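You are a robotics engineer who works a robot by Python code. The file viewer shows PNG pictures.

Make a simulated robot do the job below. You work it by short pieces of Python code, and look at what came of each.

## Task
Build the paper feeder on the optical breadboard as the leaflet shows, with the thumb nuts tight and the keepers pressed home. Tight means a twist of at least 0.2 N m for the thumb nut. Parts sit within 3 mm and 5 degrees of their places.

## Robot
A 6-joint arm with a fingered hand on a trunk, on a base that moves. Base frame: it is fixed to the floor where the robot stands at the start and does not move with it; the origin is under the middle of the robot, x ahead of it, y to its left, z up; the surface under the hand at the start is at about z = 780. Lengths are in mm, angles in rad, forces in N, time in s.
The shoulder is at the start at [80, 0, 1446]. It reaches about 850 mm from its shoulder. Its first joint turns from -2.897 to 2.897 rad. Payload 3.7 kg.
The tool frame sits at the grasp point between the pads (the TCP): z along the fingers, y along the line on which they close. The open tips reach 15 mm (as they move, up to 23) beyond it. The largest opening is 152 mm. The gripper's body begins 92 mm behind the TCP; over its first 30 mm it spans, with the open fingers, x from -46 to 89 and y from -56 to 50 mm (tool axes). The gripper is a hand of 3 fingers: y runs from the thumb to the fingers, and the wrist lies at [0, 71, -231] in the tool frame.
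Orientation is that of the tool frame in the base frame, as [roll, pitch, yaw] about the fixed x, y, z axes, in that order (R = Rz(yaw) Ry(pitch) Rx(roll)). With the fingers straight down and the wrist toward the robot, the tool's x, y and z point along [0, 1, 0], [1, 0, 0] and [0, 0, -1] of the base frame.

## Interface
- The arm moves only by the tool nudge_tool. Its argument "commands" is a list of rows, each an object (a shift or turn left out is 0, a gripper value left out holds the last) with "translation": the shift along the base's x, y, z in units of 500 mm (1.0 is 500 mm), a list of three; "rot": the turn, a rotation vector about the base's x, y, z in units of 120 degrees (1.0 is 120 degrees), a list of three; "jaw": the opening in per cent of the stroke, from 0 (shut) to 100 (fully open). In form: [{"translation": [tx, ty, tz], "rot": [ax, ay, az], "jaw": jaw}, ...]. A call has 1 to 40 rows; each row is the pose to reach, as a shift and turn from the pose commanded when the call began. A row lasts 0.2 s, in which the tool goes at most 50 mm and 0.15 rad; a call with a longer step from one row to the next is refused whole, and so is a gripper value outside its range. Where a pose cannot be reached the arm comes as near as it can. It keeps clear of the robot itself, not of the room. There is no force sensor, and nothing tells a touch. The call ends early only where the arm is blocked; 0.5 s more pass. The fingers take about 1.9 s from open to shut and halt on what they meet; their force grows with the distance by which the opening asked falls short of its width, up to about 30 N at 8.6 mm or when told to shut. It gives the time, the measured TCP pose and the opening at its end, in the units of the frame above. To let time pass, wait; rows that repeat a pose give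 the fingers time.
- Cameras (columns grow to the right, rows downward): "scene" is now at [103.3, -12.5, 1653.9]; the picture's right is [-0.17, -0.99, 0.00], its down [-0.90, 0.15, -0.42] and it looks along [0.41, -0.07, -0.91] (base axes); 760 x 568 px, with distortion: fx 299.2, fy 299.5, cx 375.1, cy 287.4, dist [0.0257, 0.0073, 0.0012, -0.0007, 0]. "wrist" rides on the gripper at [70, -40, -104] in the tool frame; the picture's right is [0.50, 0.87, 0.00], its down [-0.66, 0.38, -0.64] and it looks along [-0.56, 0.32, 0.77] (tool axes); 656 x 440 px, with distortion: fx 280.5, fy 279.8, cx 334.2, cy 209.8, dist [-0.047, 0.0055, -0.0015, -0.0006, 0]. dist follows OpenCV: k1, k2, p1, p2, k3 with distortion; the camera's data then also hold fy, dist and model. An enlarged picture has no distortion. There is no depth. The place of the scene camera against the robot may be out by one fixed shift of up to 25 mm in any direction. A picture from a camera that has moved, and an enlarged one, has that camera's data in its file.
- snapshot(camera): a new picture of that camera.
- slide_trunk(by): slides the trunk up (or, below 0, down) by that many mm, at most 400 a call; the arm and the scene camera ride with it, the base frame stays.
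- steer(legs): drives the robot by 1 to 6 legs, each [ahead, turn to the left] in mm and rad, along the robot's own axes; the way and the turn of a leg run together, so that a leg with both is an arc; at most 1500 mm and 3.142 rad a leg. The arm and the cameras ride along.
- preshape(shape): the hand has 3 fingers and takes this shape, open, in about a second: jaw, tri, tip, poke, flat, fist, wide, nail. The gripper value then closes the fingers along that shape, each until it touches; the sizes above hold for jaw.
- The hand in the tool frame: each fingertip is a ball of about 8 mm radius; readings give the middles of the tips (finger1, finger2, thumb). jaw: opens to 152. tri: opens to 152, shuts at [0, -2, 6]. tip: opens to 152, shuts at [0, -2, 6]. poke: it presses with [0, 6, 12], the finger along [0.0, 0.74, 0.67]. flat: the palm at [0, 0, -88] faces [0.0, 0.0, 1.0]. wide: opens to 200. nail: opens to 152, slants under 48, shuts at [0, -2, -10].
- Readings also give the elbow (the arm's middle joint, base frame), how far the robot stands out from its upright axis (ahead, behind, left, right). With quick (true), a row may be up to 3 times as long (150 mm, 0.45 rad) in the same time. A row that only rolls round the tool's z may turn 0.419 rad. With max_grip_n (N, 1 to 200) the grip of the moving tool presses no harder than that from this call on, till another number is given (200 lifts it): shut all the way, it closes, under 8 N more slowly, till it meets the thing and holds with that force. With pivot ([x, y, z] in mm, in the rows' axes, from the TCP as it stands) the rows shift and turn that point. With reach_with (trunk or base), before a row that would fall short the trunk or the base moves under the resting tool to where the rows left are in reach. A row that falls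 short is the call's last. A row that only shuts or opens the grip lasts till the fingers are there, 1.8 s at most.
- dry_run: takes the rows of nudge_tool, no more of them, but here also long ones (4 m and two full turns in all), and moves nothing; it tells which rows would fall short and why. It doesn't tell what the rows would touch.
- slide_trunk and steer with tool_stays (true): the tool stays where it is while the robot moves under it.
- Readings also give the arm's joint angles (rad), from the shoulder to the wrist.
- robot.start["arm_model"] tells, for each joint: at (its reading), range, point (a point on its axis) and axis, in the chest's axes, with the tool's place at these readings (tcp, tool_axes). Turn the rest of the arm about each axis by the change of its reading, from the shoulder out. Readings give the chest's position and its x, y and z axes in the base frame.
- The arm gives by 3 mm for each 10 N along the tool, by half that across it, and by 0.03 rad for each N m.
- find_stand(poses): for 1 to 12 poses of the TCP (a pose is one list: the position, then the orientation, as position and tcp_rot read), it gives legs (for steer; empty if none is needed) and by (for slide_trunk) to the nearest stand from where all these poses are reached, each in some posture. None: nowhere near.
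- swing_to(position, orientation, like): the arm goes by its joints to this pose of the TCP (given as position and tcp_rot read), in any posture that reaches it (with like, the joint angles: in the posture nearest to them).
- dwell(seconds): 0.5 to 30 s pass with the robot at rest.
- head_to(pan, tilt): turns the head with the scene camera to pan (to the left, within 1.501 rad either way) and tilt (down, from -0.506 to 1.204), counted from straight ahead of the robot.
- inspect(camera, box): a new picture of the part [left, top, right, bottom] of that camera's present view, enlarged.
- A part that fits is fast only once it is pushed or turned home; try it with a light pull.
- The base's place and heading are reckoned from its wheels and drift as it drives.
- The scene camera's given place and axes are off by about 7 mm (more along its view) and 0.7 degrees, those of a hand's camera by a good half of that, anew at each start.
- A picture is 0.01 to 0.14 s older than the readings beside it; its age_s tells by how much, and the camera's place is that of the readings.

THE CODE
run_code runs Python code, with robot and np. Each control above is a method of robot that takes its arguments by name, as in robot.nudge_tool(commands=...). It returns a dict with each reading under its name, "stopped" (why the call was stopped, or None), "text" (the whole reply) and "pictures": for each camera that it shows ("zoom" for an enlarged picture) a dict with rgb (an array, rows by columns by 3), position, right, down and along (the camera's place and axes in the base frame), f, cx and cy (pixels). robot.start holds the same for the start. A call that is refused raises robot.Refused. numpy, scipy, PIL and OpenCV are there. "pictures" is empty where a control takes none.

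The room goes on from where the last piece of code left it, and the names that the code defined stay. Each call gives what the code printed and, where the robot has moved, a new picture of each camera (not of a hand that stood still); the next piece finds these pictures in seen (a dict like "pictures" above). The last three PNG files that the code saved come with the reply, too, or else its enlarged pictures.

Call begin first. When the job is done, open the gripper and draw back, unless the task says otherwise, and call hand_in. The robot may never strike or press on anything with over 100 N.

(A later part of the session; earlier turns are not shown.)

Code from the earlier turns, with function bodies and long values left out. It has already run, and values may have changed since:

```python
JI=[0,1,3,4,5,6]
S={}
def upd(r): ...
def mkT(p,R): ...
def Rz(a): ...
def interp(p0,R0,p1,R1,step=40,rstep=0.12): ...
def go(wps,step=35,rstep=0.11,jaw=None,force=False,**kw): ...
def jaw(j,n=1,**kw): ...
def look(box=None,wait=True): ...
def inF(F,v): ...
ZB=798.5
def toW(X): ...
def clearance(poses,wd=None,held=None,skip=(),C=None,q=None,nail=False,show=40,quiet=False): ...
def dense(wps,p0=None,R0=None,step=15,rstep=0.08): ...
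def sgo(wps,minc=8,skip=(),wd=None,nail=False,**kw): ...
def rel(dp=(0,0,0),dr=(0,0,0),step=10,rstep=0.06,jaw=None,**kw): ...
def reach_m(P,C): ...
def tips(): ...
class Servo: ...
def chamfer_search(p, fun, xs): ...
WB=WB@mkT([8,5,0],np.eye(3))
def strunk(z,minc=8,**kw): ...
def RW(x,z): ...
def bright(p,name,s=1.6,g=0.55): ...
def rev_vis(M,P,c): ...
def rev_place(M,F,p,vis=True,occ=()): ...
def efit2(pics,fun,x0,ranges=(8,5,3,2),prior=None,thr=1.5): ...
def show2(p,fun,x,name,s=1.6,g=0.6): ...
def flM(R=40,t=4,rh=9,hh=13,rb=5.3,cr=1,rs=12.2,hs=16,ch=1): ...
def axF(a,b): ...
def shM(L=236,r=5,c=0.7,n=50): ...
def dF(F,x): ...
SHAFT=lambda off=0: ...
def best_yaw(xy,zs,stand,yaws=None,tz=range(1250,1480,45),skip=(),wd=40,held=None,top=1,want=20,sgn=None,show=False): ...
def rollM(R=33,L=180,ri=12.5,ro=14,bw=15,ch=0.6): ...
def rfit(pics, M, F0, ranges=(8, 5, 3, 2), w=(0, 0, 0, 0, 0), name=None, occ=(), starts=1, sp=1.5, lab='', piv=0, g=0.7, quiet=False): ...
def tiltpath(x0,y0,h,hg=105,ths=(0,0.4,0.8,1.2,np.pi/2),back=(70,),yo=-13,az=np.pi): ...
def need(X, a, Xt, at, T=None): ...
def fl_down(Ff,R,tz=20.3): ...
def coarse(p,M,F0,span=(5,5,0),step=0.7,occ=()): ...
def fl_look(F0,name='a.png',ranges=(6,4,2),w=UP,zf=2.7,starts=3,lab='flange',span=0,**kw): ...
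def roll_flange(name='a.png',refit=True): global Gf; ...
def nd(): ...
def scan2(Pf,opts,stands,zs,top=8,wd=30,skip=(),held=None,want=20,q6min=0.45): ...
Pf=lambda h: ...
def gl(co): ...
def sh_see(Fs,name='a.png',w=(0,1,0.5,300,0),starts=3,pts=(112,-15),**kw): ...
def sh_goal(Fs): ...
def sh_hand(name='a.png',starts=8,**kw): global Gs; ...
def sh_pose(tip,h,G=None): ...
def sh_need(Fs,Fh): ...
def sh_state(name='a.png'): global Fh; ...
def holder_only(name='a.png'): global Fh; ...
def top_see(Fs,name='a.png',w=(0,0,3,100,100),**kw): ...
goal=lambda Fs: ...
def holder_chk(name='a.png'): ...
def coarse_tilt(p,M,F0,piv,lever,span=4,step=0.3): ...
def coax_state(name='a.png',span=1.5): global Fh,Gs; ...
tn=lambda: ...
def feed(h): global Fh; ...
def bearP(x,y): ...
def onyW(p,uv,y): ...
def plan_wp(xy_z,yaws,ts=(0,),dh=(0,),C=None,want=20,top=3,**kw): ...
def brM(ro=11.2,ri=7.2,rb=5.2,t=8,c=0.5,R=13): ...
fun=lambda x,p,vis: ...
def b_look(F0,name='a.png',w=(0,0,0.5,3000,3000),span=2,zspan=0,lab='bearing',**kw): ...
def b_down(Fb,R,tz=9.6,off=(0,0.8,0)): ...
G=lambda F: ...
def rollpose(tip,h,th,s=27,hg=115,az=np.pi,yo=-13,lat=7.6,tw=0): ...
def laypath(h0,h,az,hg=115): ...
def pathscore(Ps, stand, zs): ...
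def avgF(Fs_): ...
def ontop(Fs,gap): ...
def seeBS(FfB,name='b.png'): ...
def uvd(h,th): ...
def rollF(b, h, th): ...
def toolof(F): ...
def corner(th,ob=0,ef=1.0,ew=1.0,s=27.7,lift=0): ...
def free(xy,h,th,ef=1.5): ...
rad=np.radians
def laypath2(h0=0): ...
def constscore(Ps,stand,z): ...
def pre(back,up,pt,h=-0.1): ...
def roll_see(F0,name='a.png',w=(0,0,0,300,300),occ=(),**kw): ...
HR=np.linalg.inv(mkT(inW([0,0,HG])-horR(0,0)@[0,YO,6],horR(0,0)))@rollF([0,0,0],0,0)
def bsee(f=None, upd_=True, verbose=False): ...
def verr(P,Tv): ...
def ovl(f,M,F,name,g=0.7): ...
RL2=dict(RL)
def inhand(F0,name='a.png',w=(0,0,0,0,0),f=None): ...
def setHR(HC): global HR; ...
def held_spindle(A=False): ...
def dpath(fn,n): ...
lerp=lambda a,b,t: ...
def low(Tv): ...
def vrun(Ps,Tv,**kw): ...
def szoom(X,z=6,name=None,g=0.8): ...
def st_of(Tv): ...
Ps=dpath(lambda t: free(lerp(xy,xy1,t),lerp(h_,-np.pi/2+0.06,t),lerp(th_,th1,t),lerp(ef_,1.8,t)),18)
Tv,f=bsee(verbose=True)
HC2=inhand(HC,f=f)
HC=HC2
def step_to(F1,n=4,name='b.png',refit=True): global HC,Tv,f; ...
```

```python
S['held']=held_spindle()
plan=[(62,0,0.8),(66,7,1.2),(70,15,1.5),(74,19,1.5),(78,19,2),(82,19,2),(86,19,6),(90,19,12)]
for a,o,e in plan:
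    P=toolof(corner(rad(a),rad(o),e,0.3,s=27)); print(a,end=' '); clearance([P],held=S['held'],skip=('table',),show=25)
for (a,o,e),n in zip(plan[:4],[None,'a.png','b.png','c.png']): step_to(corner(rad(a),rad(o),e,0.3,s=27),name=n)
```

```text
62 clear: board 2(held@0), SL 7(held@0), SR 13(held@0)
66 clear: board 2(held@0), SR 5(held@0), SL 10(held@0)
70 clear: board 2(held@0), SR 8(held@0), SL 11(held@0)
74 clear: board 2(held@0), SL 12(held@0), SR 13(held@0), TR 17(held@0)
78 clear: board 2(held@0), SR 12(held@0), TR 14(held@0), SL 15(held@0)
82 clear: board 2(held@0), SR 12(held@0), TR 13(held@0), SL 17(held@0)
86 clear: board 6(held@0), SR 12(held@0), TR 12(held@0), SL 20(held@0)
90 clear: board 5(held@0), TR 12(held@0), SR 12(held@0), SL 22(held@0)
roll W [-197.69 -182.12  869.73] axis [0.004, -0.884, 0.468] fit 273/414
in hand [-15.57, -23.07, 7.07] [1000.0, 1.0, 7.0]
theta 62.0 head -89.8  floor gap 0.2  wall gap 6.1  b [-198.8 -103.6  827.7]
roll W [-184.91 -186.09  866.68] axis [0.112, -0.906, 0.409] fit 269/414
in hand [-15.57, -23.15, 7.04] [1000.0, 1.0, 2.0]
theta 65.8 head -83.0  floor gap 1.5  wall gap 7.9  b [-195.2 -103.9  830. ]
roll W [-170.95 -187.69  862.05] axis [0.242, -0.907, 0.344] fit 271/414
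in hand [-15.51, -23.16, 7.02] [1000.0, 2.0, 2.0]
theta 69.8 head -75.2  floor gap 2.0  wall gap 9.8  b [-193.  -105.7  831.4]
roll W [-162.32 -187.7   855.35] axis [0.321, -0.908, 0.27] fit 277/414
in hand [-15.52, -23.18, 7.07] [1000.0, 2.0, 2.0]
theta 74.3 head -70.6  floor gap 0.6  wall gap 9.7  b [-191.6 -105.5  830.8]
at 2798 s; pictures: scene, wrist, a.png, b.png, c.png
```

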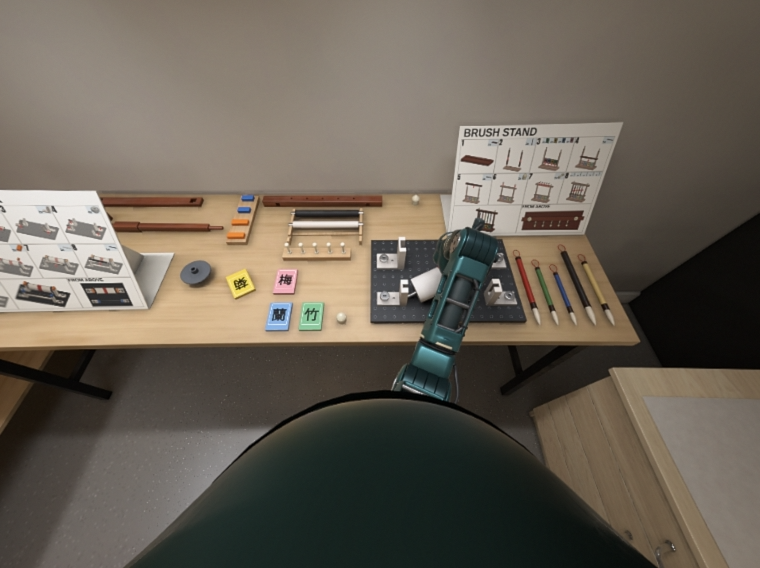

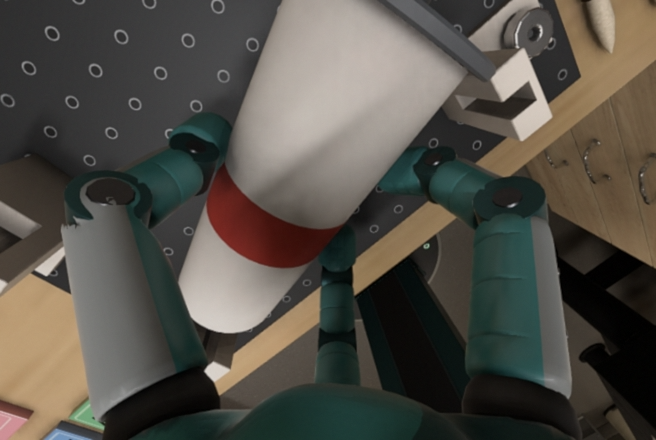

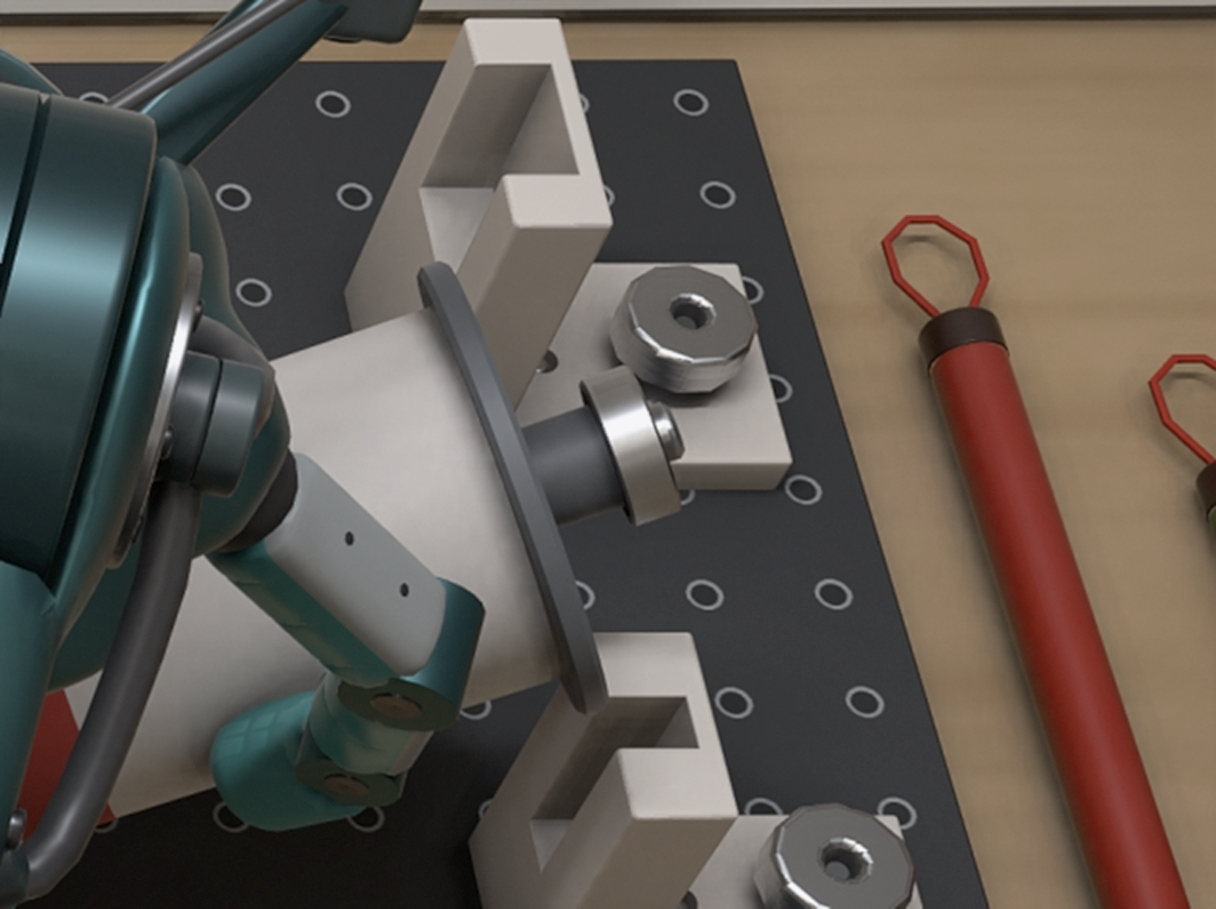

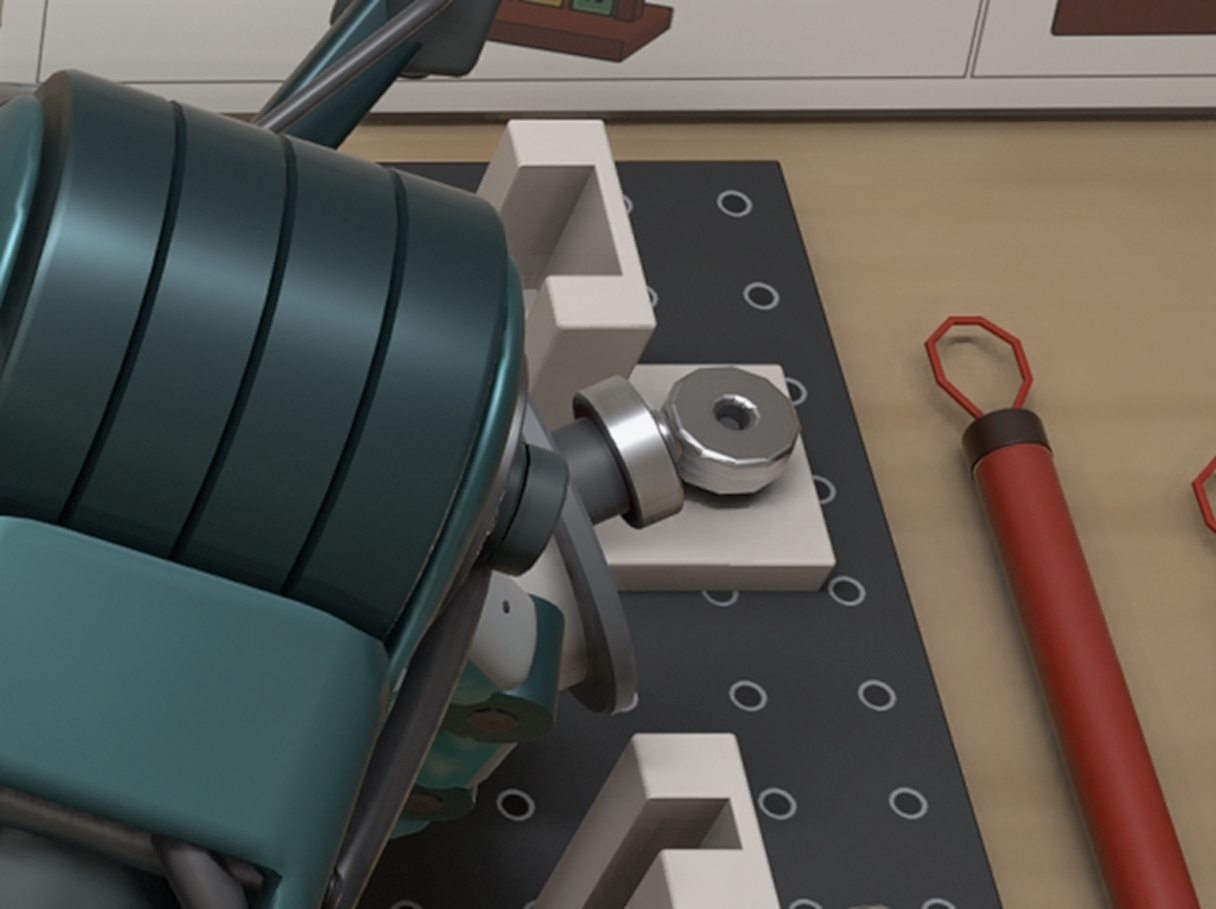

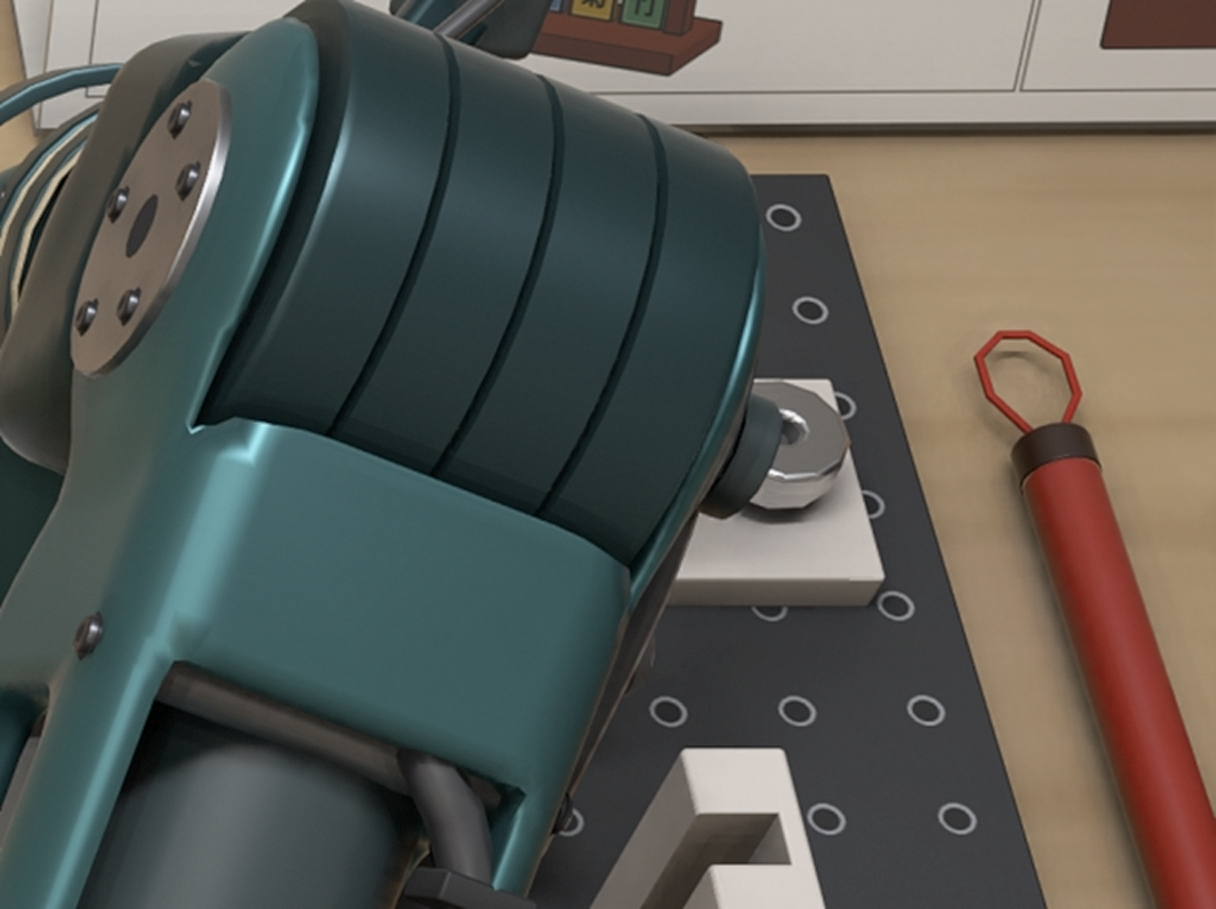

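```python
szoom(inF(Tv@HR,[8,0,-15]),9,'a.png',g=0.6)
for (a,o,e),n in zip([(78,19,2),(82,19,2.5),(86,19,7)],[None,'b.png','c.png']):
    step_to(corner(rad(a),rad(o),e,0.3,s=28),name=None)
    if n: szoom(inF(Tv@HR,[8,0,-15]),9,n,g=0.6)
```

```text
roll W [-162.44 -192.33  851.85] axis [0.32, -0.924, 0.211] fit 274/414
in hand [-15.47, -23.19, 7.04] [1000.0, 2.0, 2.0]
theta 77.7 head -71.0  floor gap 2.3  wall gap 13.5  b [-191.5 -108.2  833. ]
roll W [-160.76 -194.25  847.79] axis [0.325, -0.936, 0.135] fit 270/414
in hand [-15.44, -23.2, 7.06] [1000.0, 2.0, 2.0]
theta 82.3 head -71.0  floor gap 4.3  wall gap 15.6  b [-190.1 -109.2  835.4]
roll W [-160.73 -194.    843.54] axis [0.328, -0.942, 0.068] fit 271/414
in hand [-15.45, -23.22, 7.09] [1000.0, 2.0, 2.0]
theta 86.1 head -71.0  floor gap 6.3  wall gap 15.9  b [-190.4 -108.9  837.7]
at 2803 s; pictures: scene, wrist, a.png, b.png, c.png
```

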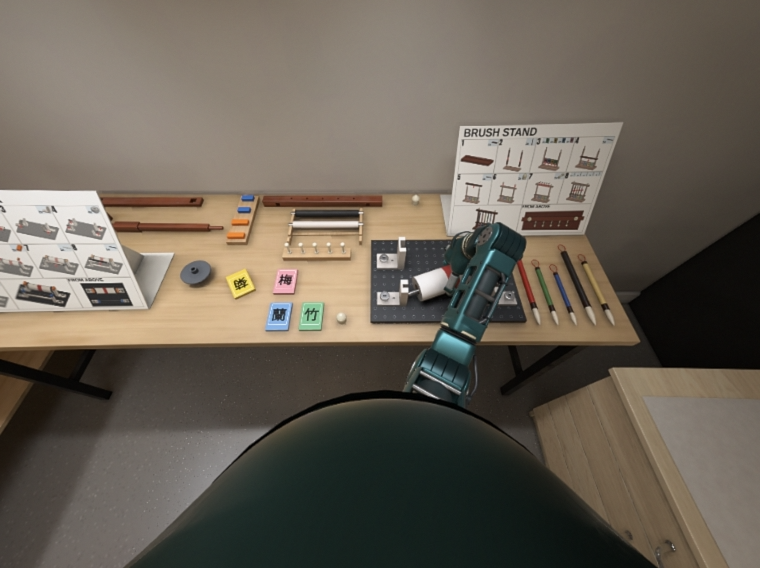

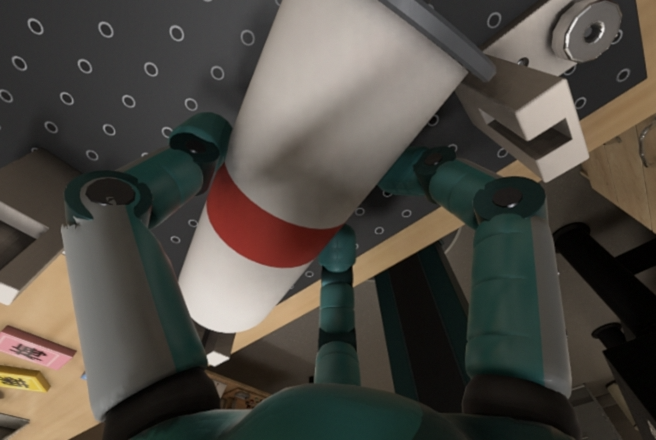

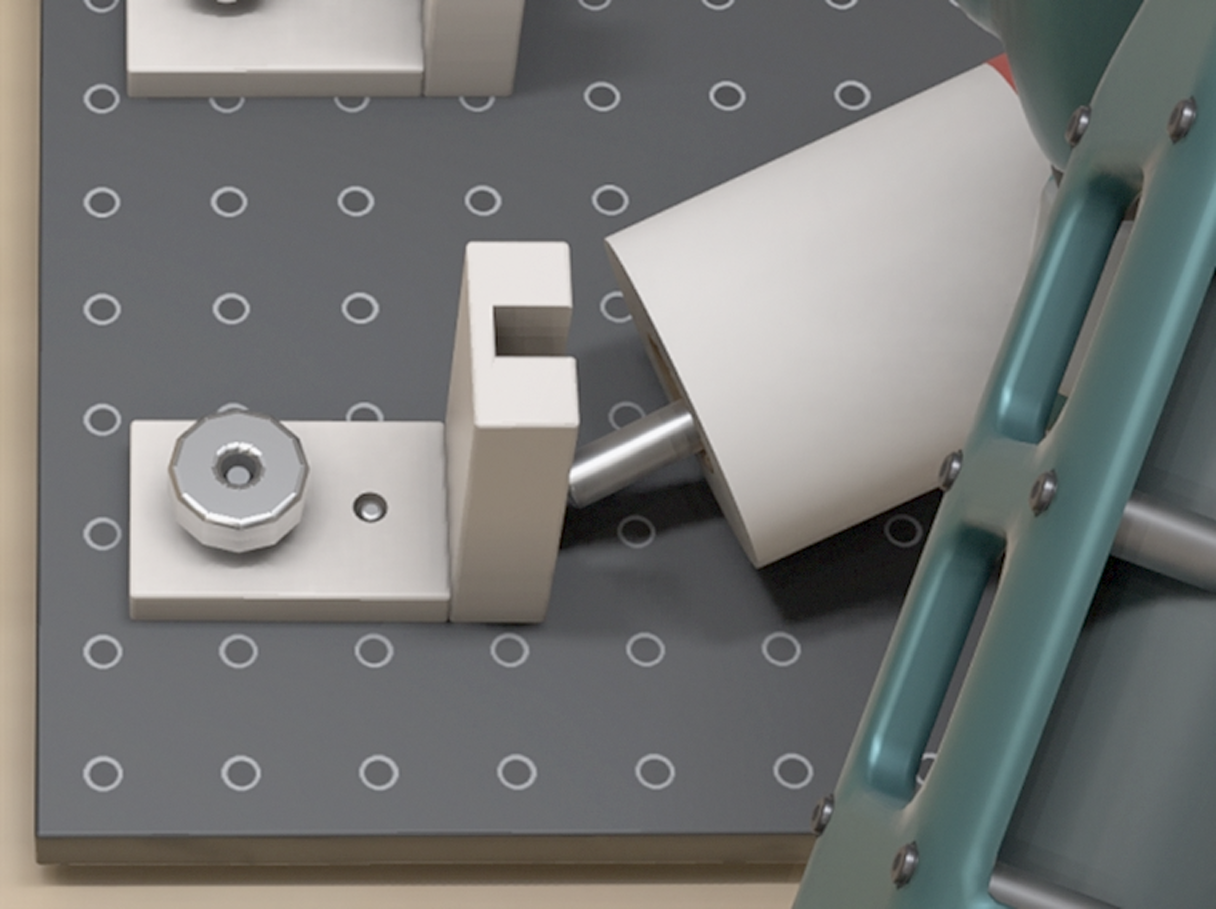

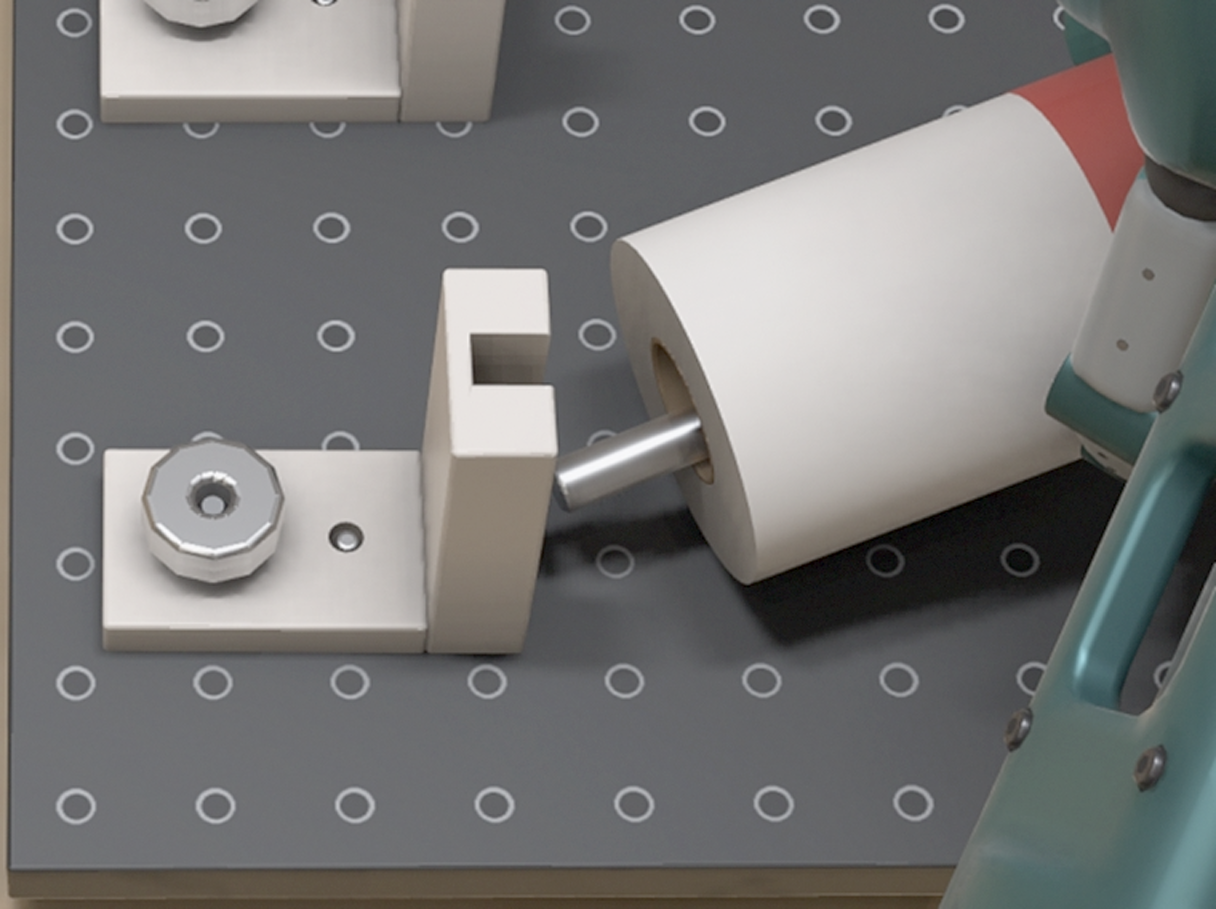

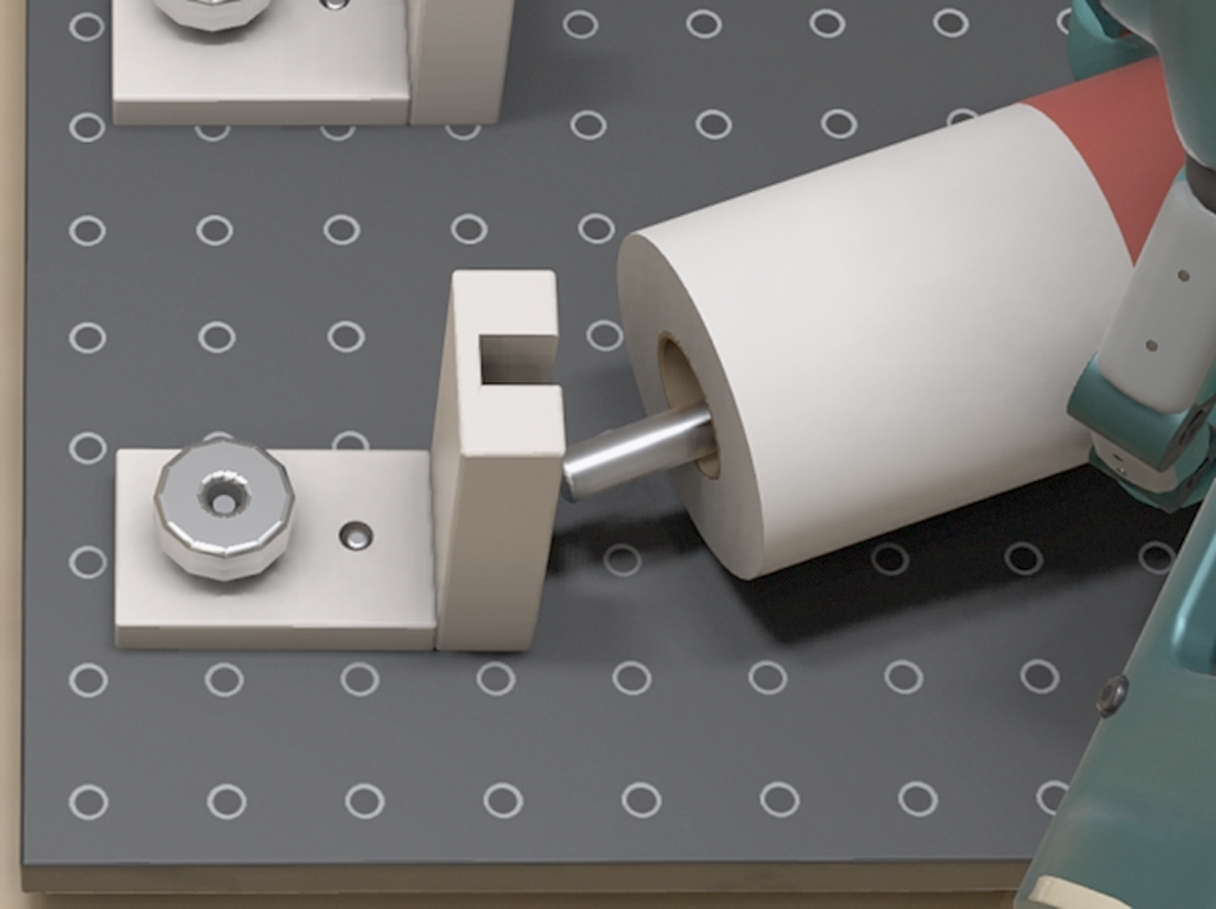

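```python
step_to(corner(rad(90),rad(19),13,0.3,s=30),name=None)
S['held']=np.vstack([held_spindle(),np.r_[inF(HR,[8,0,-22]),6]])
Fc=Tv@HR; b=toW(Fc[:3,3]); hc=-np.pi/2+rad(19)
def lev(c,h,z,th=np.pi/2):
    u,v,d=uvd(h,th); return rollF(np.array([c[0],c[1],z])-90*u,h,th)
c0=b+90*uvd(hc,np.pi/2)[0]; print(c0)
for zt in (1289,1316,1340,1366):
    C=S['C'].copy(); C[2,3]=zt
    Fs_=[lev(c0,hc,ZB+130),lev([-175,-190],-0.7,ZB+130),lev([-195,-187],-0.3,ZB+100),lev([-195,-187],0,ZB+80),lev([-195,-187],0,ZB+36,rad(87.4))]
    print(zt,[round(float(reach_m(toolof(F),C)[0]),2) for F in Fs_])
Ps=[toolof(F) for F in Fs_]; clearance(dense(Ps),held=S['held'])
```

```text
roll W [-158.2  -197.66  844.55] axis [0.329, -0.944, 0.004] fit 273/414
in hand [-15.42, -23.23, 7.1] [1000.0, 2.0, 2.0]
theta 89.8 head -70.9  floor gap 12.7  wall gap 19.0  b [-188.2 -111.8  844.1]
[-158.95 -196.89  844.12]
1289 [0.3, 0.09, -0.05, -0.11, -0.0]
1316 [0.37, 0.15, 0.01, -0.04, 0.08]
1340 [0.43, 0.2, 0.06, 0.03, 0.17]
1366 [0.5, 0.26, 0.13, 0.12, 0.18]
clear: board 0(held@25), SL 3(held@1), TR 8(held@0), table 16(held@25), SR 16(f11@0), TRf 35(held@0), SRf 39(held@0)
at 2804 s; pictures: scene, wrist, 3022_zoom.png, 3023_zoom.png
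```

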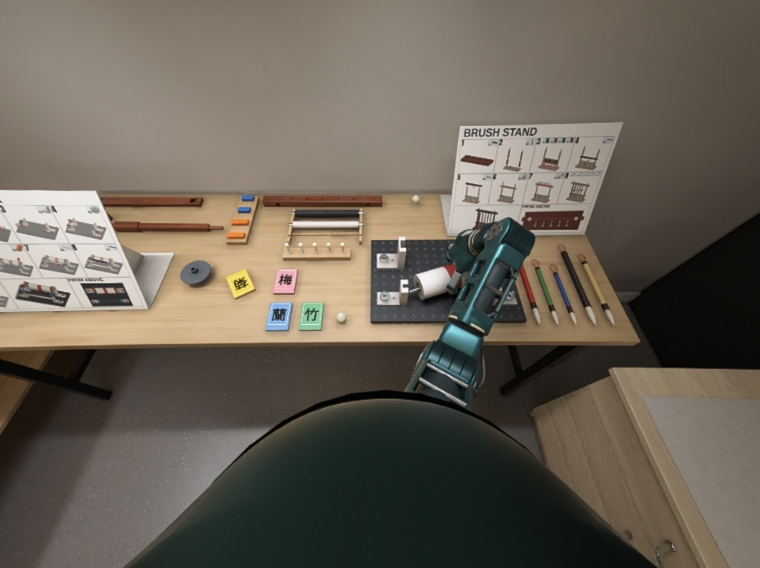

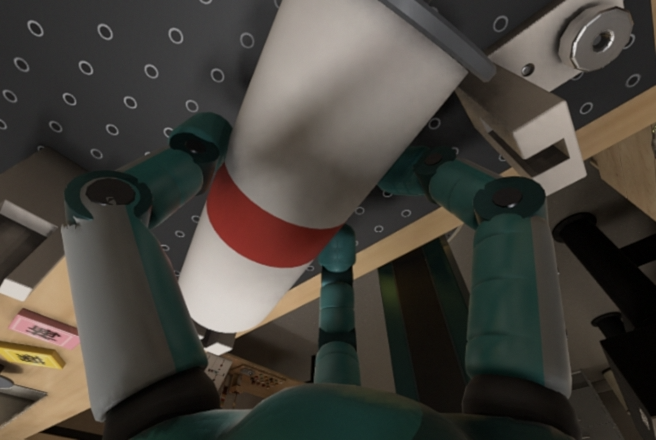

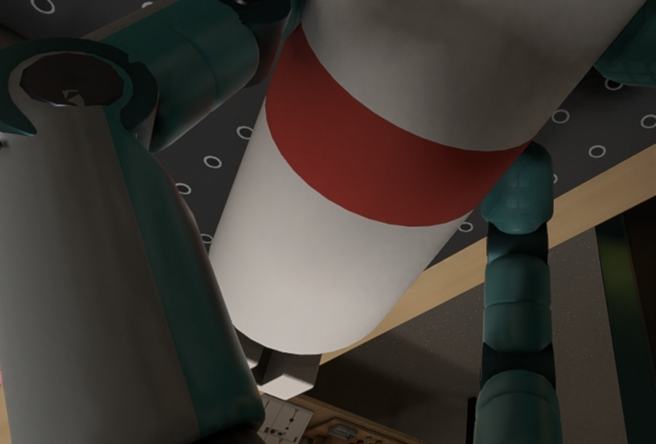

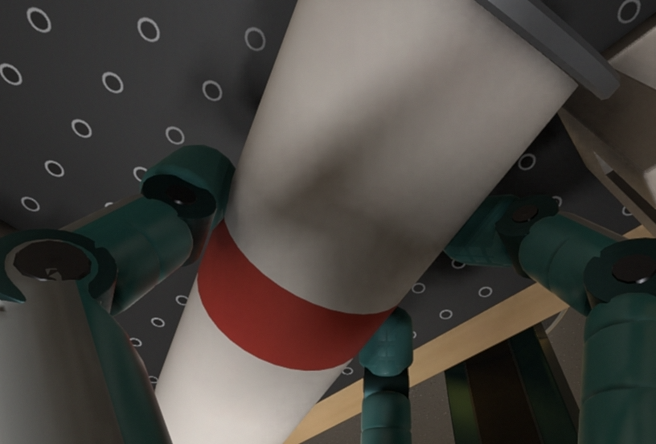

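```python
c1=c0+3*uvd(hc,np.pi/2)[0]
Ps=[toolof(lev(c1,hc,c0[2]+4)),toolof(lev(c1,hc,ZB+128))]
go(Ps,step=12)
strunk(1362)
th=rad(89)
Ps=[toolof(F) for F in [lev([-175,-190],-0.7,ZB+128,th),lev([-190,-187],-0.35,ZB+105,th),lev([-195,-187],-0.1,ZB+80,th),lev([-195,-187],0,ZB+55,rad(88))]]
sgo(Ps,step=12,rstep=0.04)
Tv,f=bsee(); HC=inhand(HC,name='a.png',f=f); setHR(HC); low(Tv); print(S['q'][JI])
szoom(inF(Tv@HR,[0,0,90]),4,'b.png');
```

```text
clear: board 18(held@17), TR 19(held@0), table 35(held@17), SL 40(held@0)
roll W [-195.78 -185.83  854.14] axis [0.999, -0.002, 0.038] fit 243/414
in hand [-15.41, -23.35, 7.17] [1000.0, 3.0, -1.0]
theta 87.8 head -0.2  floor gap 19.5  wall gap 69.7  b [-286.2 -184.6  850.9]
[ 0.55  0.79  0.71  0.62 -1.83  1.07]
at 2816 s; pictures: scene, wrist, a.png, b.png
```

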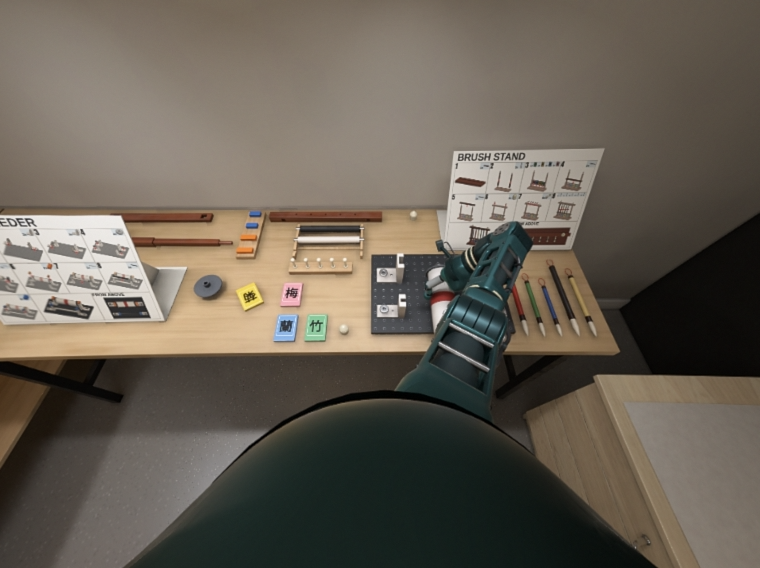

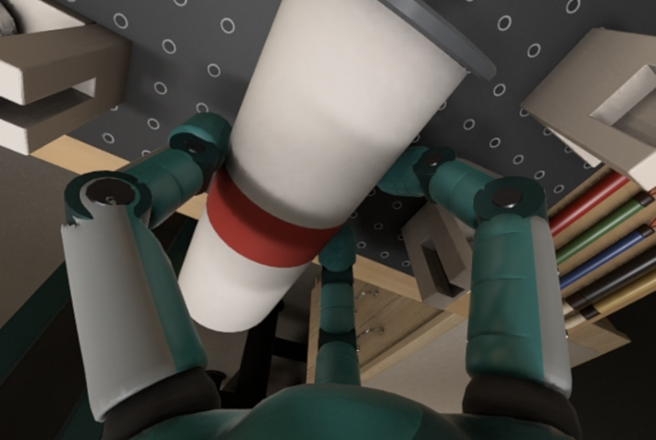

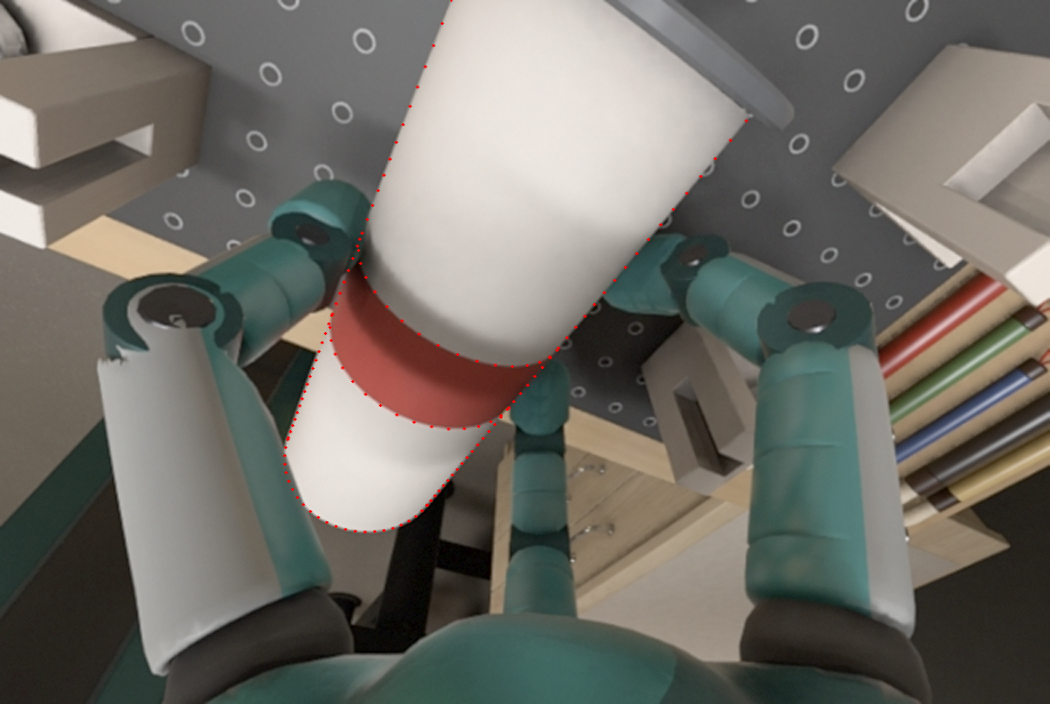

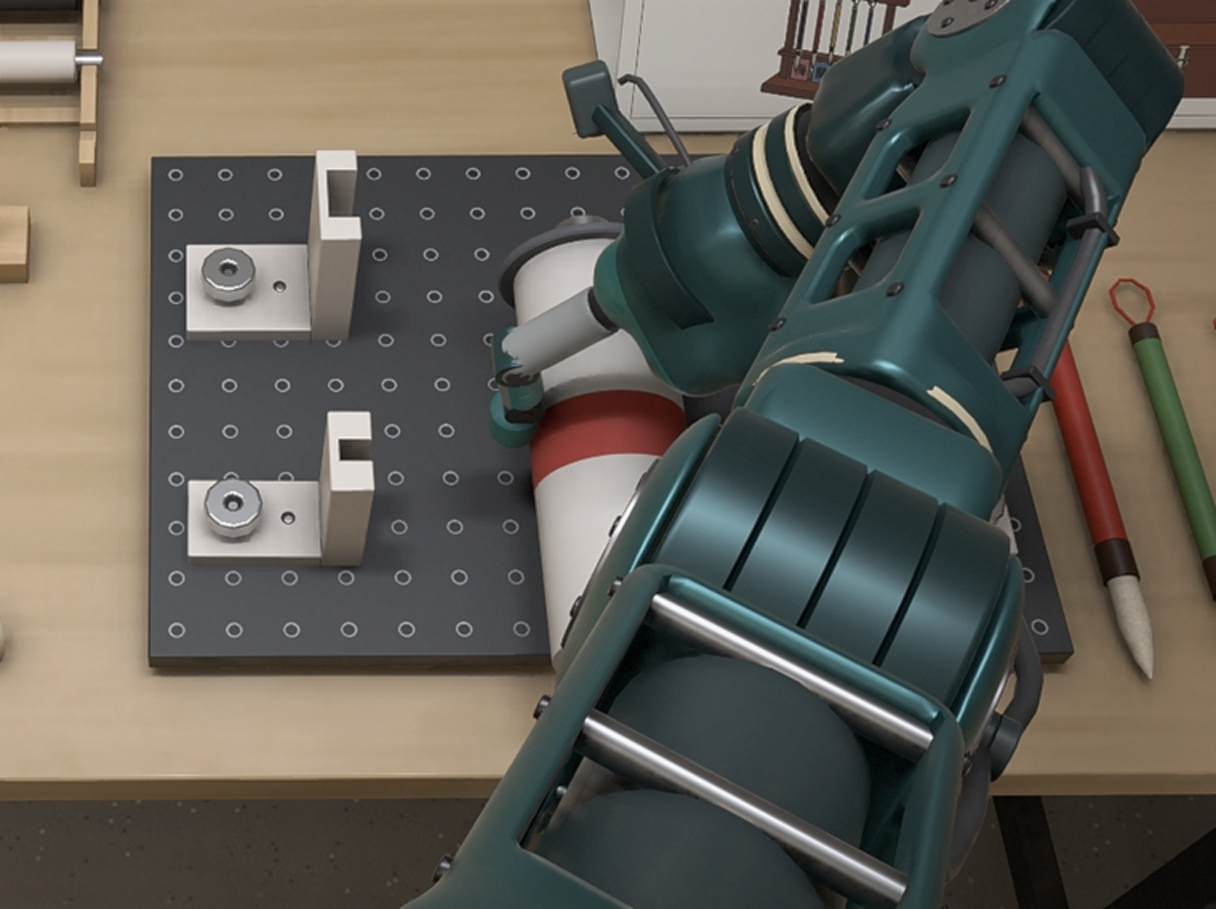

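```python
Ft=lev([-195,-187],0,ZB+35.8,rad(87.6)); Pt=toolof(Ft)
sv=Servo(); sv.see(*verr(Pt,Tv)); sv.move([0,0,5],step=4)
Tv,f=bsee(); sv.see(*verr(Pt,Tv)); sv.move([0,0,-0.6],step=1.5)
Tv,f=bsee(); e=verr(Pt,Tv); print(e[0],e[1]*1000); HC2=inhand(HC,name=None,f=f)
print(S['w'])
jaw(55); tips(); f=look(); HC3=inhand(HC2,name='a.png',f=f)
upd(robot.dwell(seconds=2)); HC3=inhand(HC3,name='b.png')
```

```text
[-0.82  0.47  0.11] [-1.98  2.65 -3.46]
roll W [-193.97 -187.61  834.3 ] axis [0.999, 0.005, 0.039] fit 247/414
in hand [-15.36, -23.42, 6.92] [1000.0, 3.0, 3.0]
74.3
79.2 [[28.7, 17.0, 3.7], [-26.4, 15.1, 5.3], [0.0, -66.2, 5.4]]
roll W [-193.41 -185.34  833.77] axis [0.999, 0.017, 0.037] fit 264/414
in hand [-15.47, -25.16, 5.98] [1000.0, -8.0, 6.0]
roll W [-193.42 -185.34  833.77] axis [0.999, 0.017, 0.037] fit 268/414
in hand [-15.47, -25.16, 5.98] [1000.0, -8.0, 6.0]
at 2828 s; pictures: scene, wrist, a.png, b.png
```

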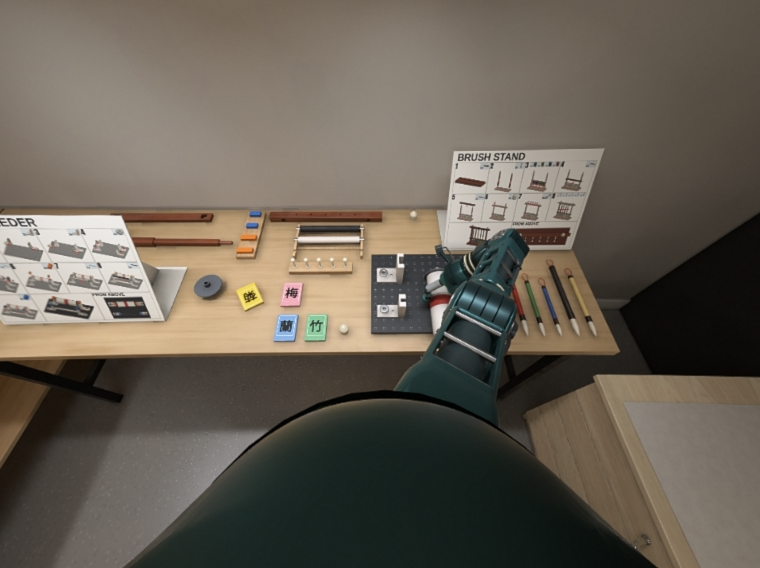

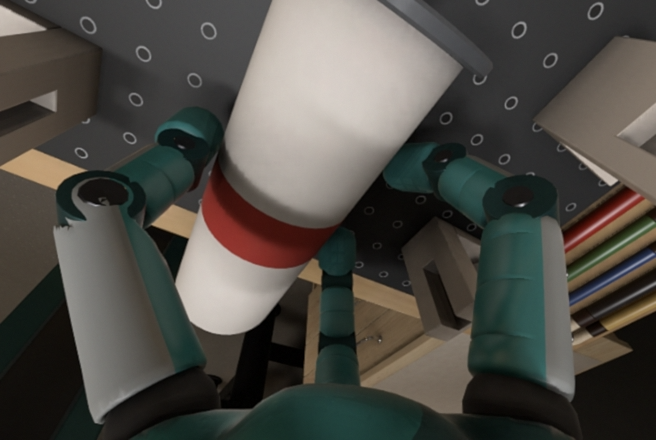

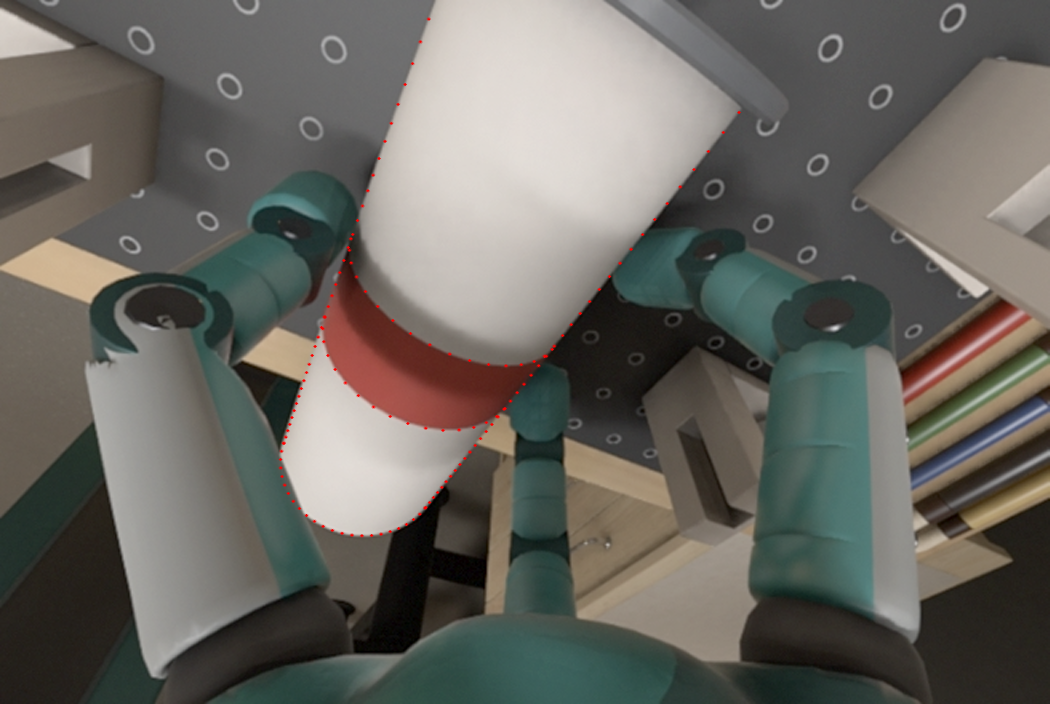

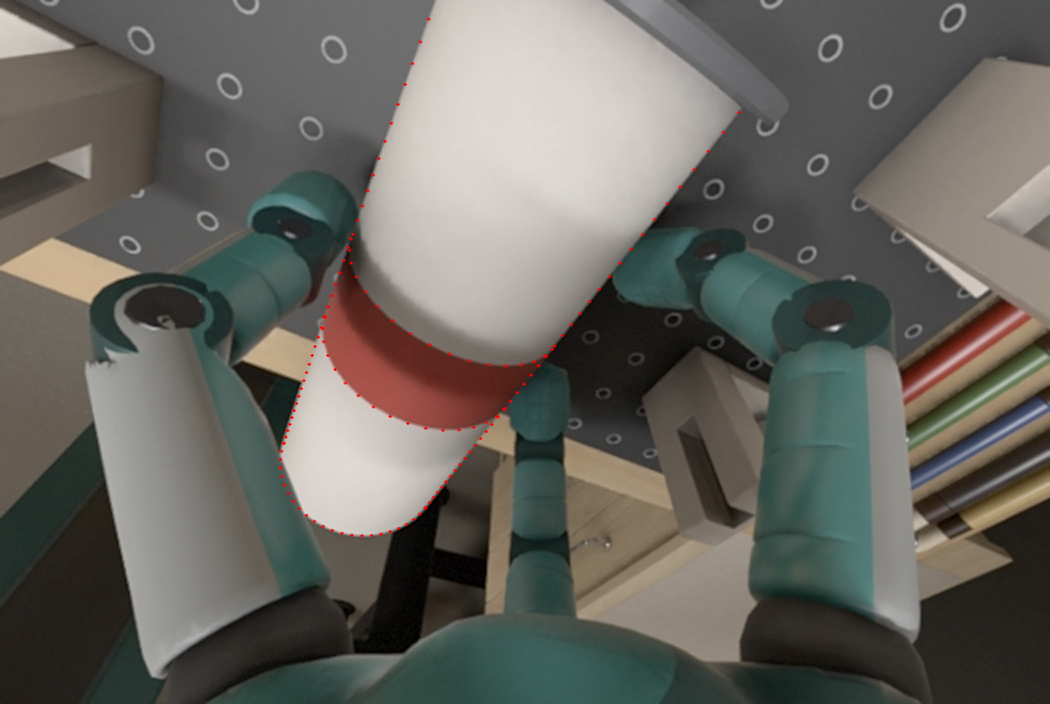

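```python
jaw(64); tips(); HC3=inhand(HC3,name=None)
S['held']=None
Frl=S['Tt']@HC3
rel([0,0,30],step=8); rel([0,0,45],step=15)
f=look(); bright(f,'a.png'); print(S['q'][JI])
```

```text
98.4 [[48.5, 28.2, 6.1], [-48.9, 27.9, 6.5], [0.1, -59.1, 6.0]]
roll W [-192.66 -185.53  833.87] axis [0.999, 0.018, 0.037] fit 48/414
in hand [-14.69, -25.07, 5.84] [1000.0, -9.0, 6.0]
[ 0.55  0.77  0.95  0.67 -2.01  1.2 ]
at 2834 s; pictures: scene, wrist, a.png
```

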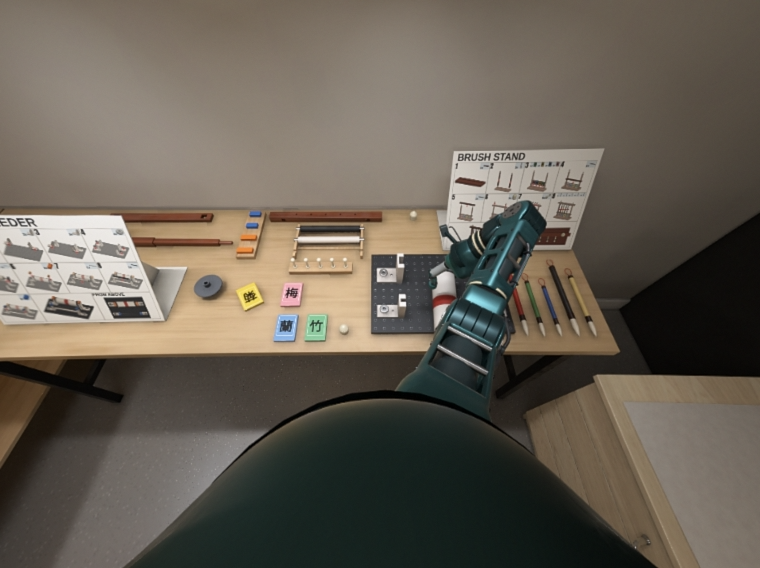

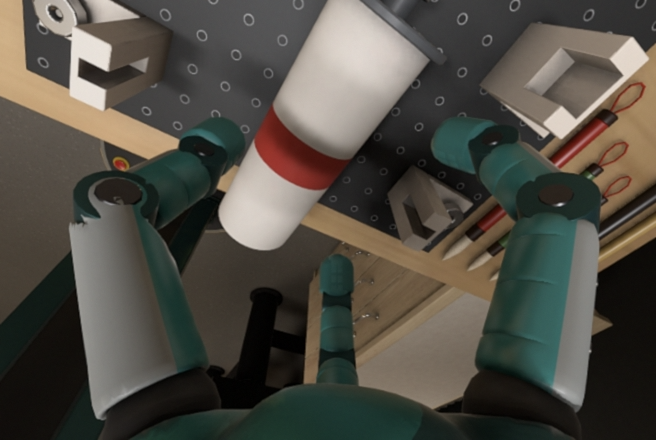

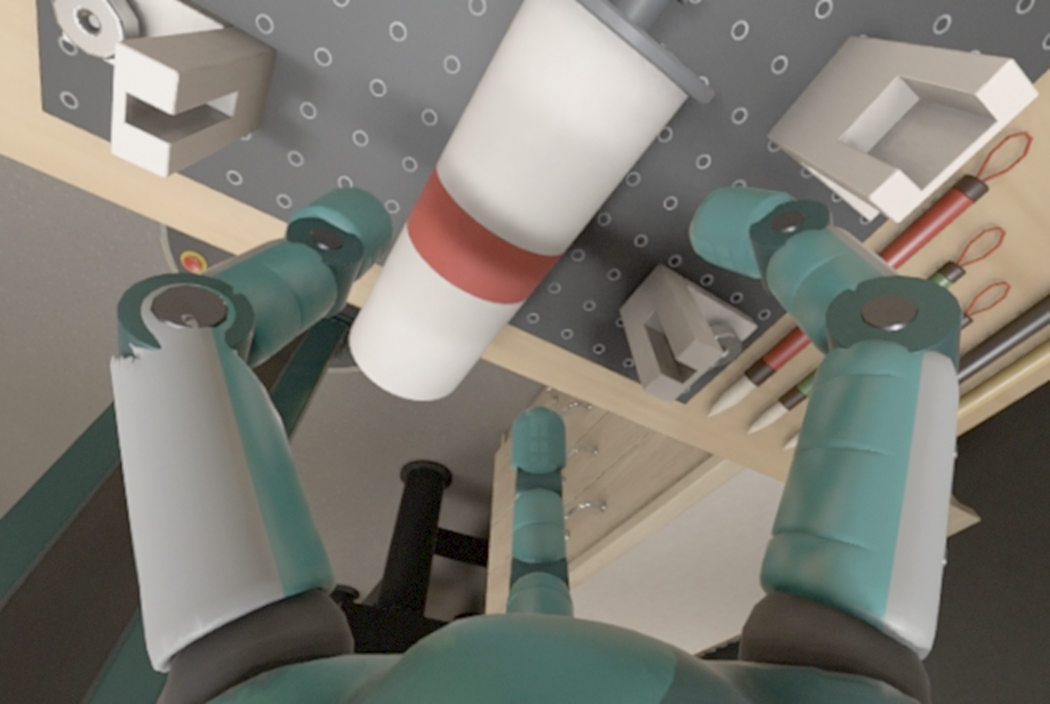

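```python
def find_roll(f,F0,span=(0,25,0),name='a.png',M=RL2,w=(0,0,0,0,0)):
    best=None
    ax=WB[:3,1]
    P,Tn,v=rev_place(M,F0,f,True,()); P=P[v];Tn=Tn[v]; one=np.ones(len(P),bool); c=F0[:3,3]
    xs=[(dy,a) for dy in np.arange(-span[1],span[1]+.1,1.0) for a in np.arange(-0.12,0.121,0.01)]
    mv=lambda x: mkT(c+ax*x[0],np.eye(3))@mkT([0,0,0],Rz(x[1]))@mkT(-c,np.eye(3))
    sc=chamfer_search(f,lambda x,p: (P@mv(x)[:3,:3].T+mv(x)[:3,3],Tn,one),xs); F1=mv(xs[sc.argmax()])@F0
    return rfit([f],M,F1,ranges=(5,3,2),w=w,name=name,lab='roll',starts=3,sp=0.7)
Frl=find_roll(f,Frl)
upd(robot.dwell(seconds=2)); f=look(); Frl=find_roll(f,Frl)
```

```text
roll W [-194.75 -195.01  832.83] axis [0.998, -0.053, 0.037] fit 132/144
roll W [-194.63 -195.07  832.88] axis [0.998, -0.053, 0.038] fit 132/144
at 2837 s; pictures: scene, wrist, a.png
```

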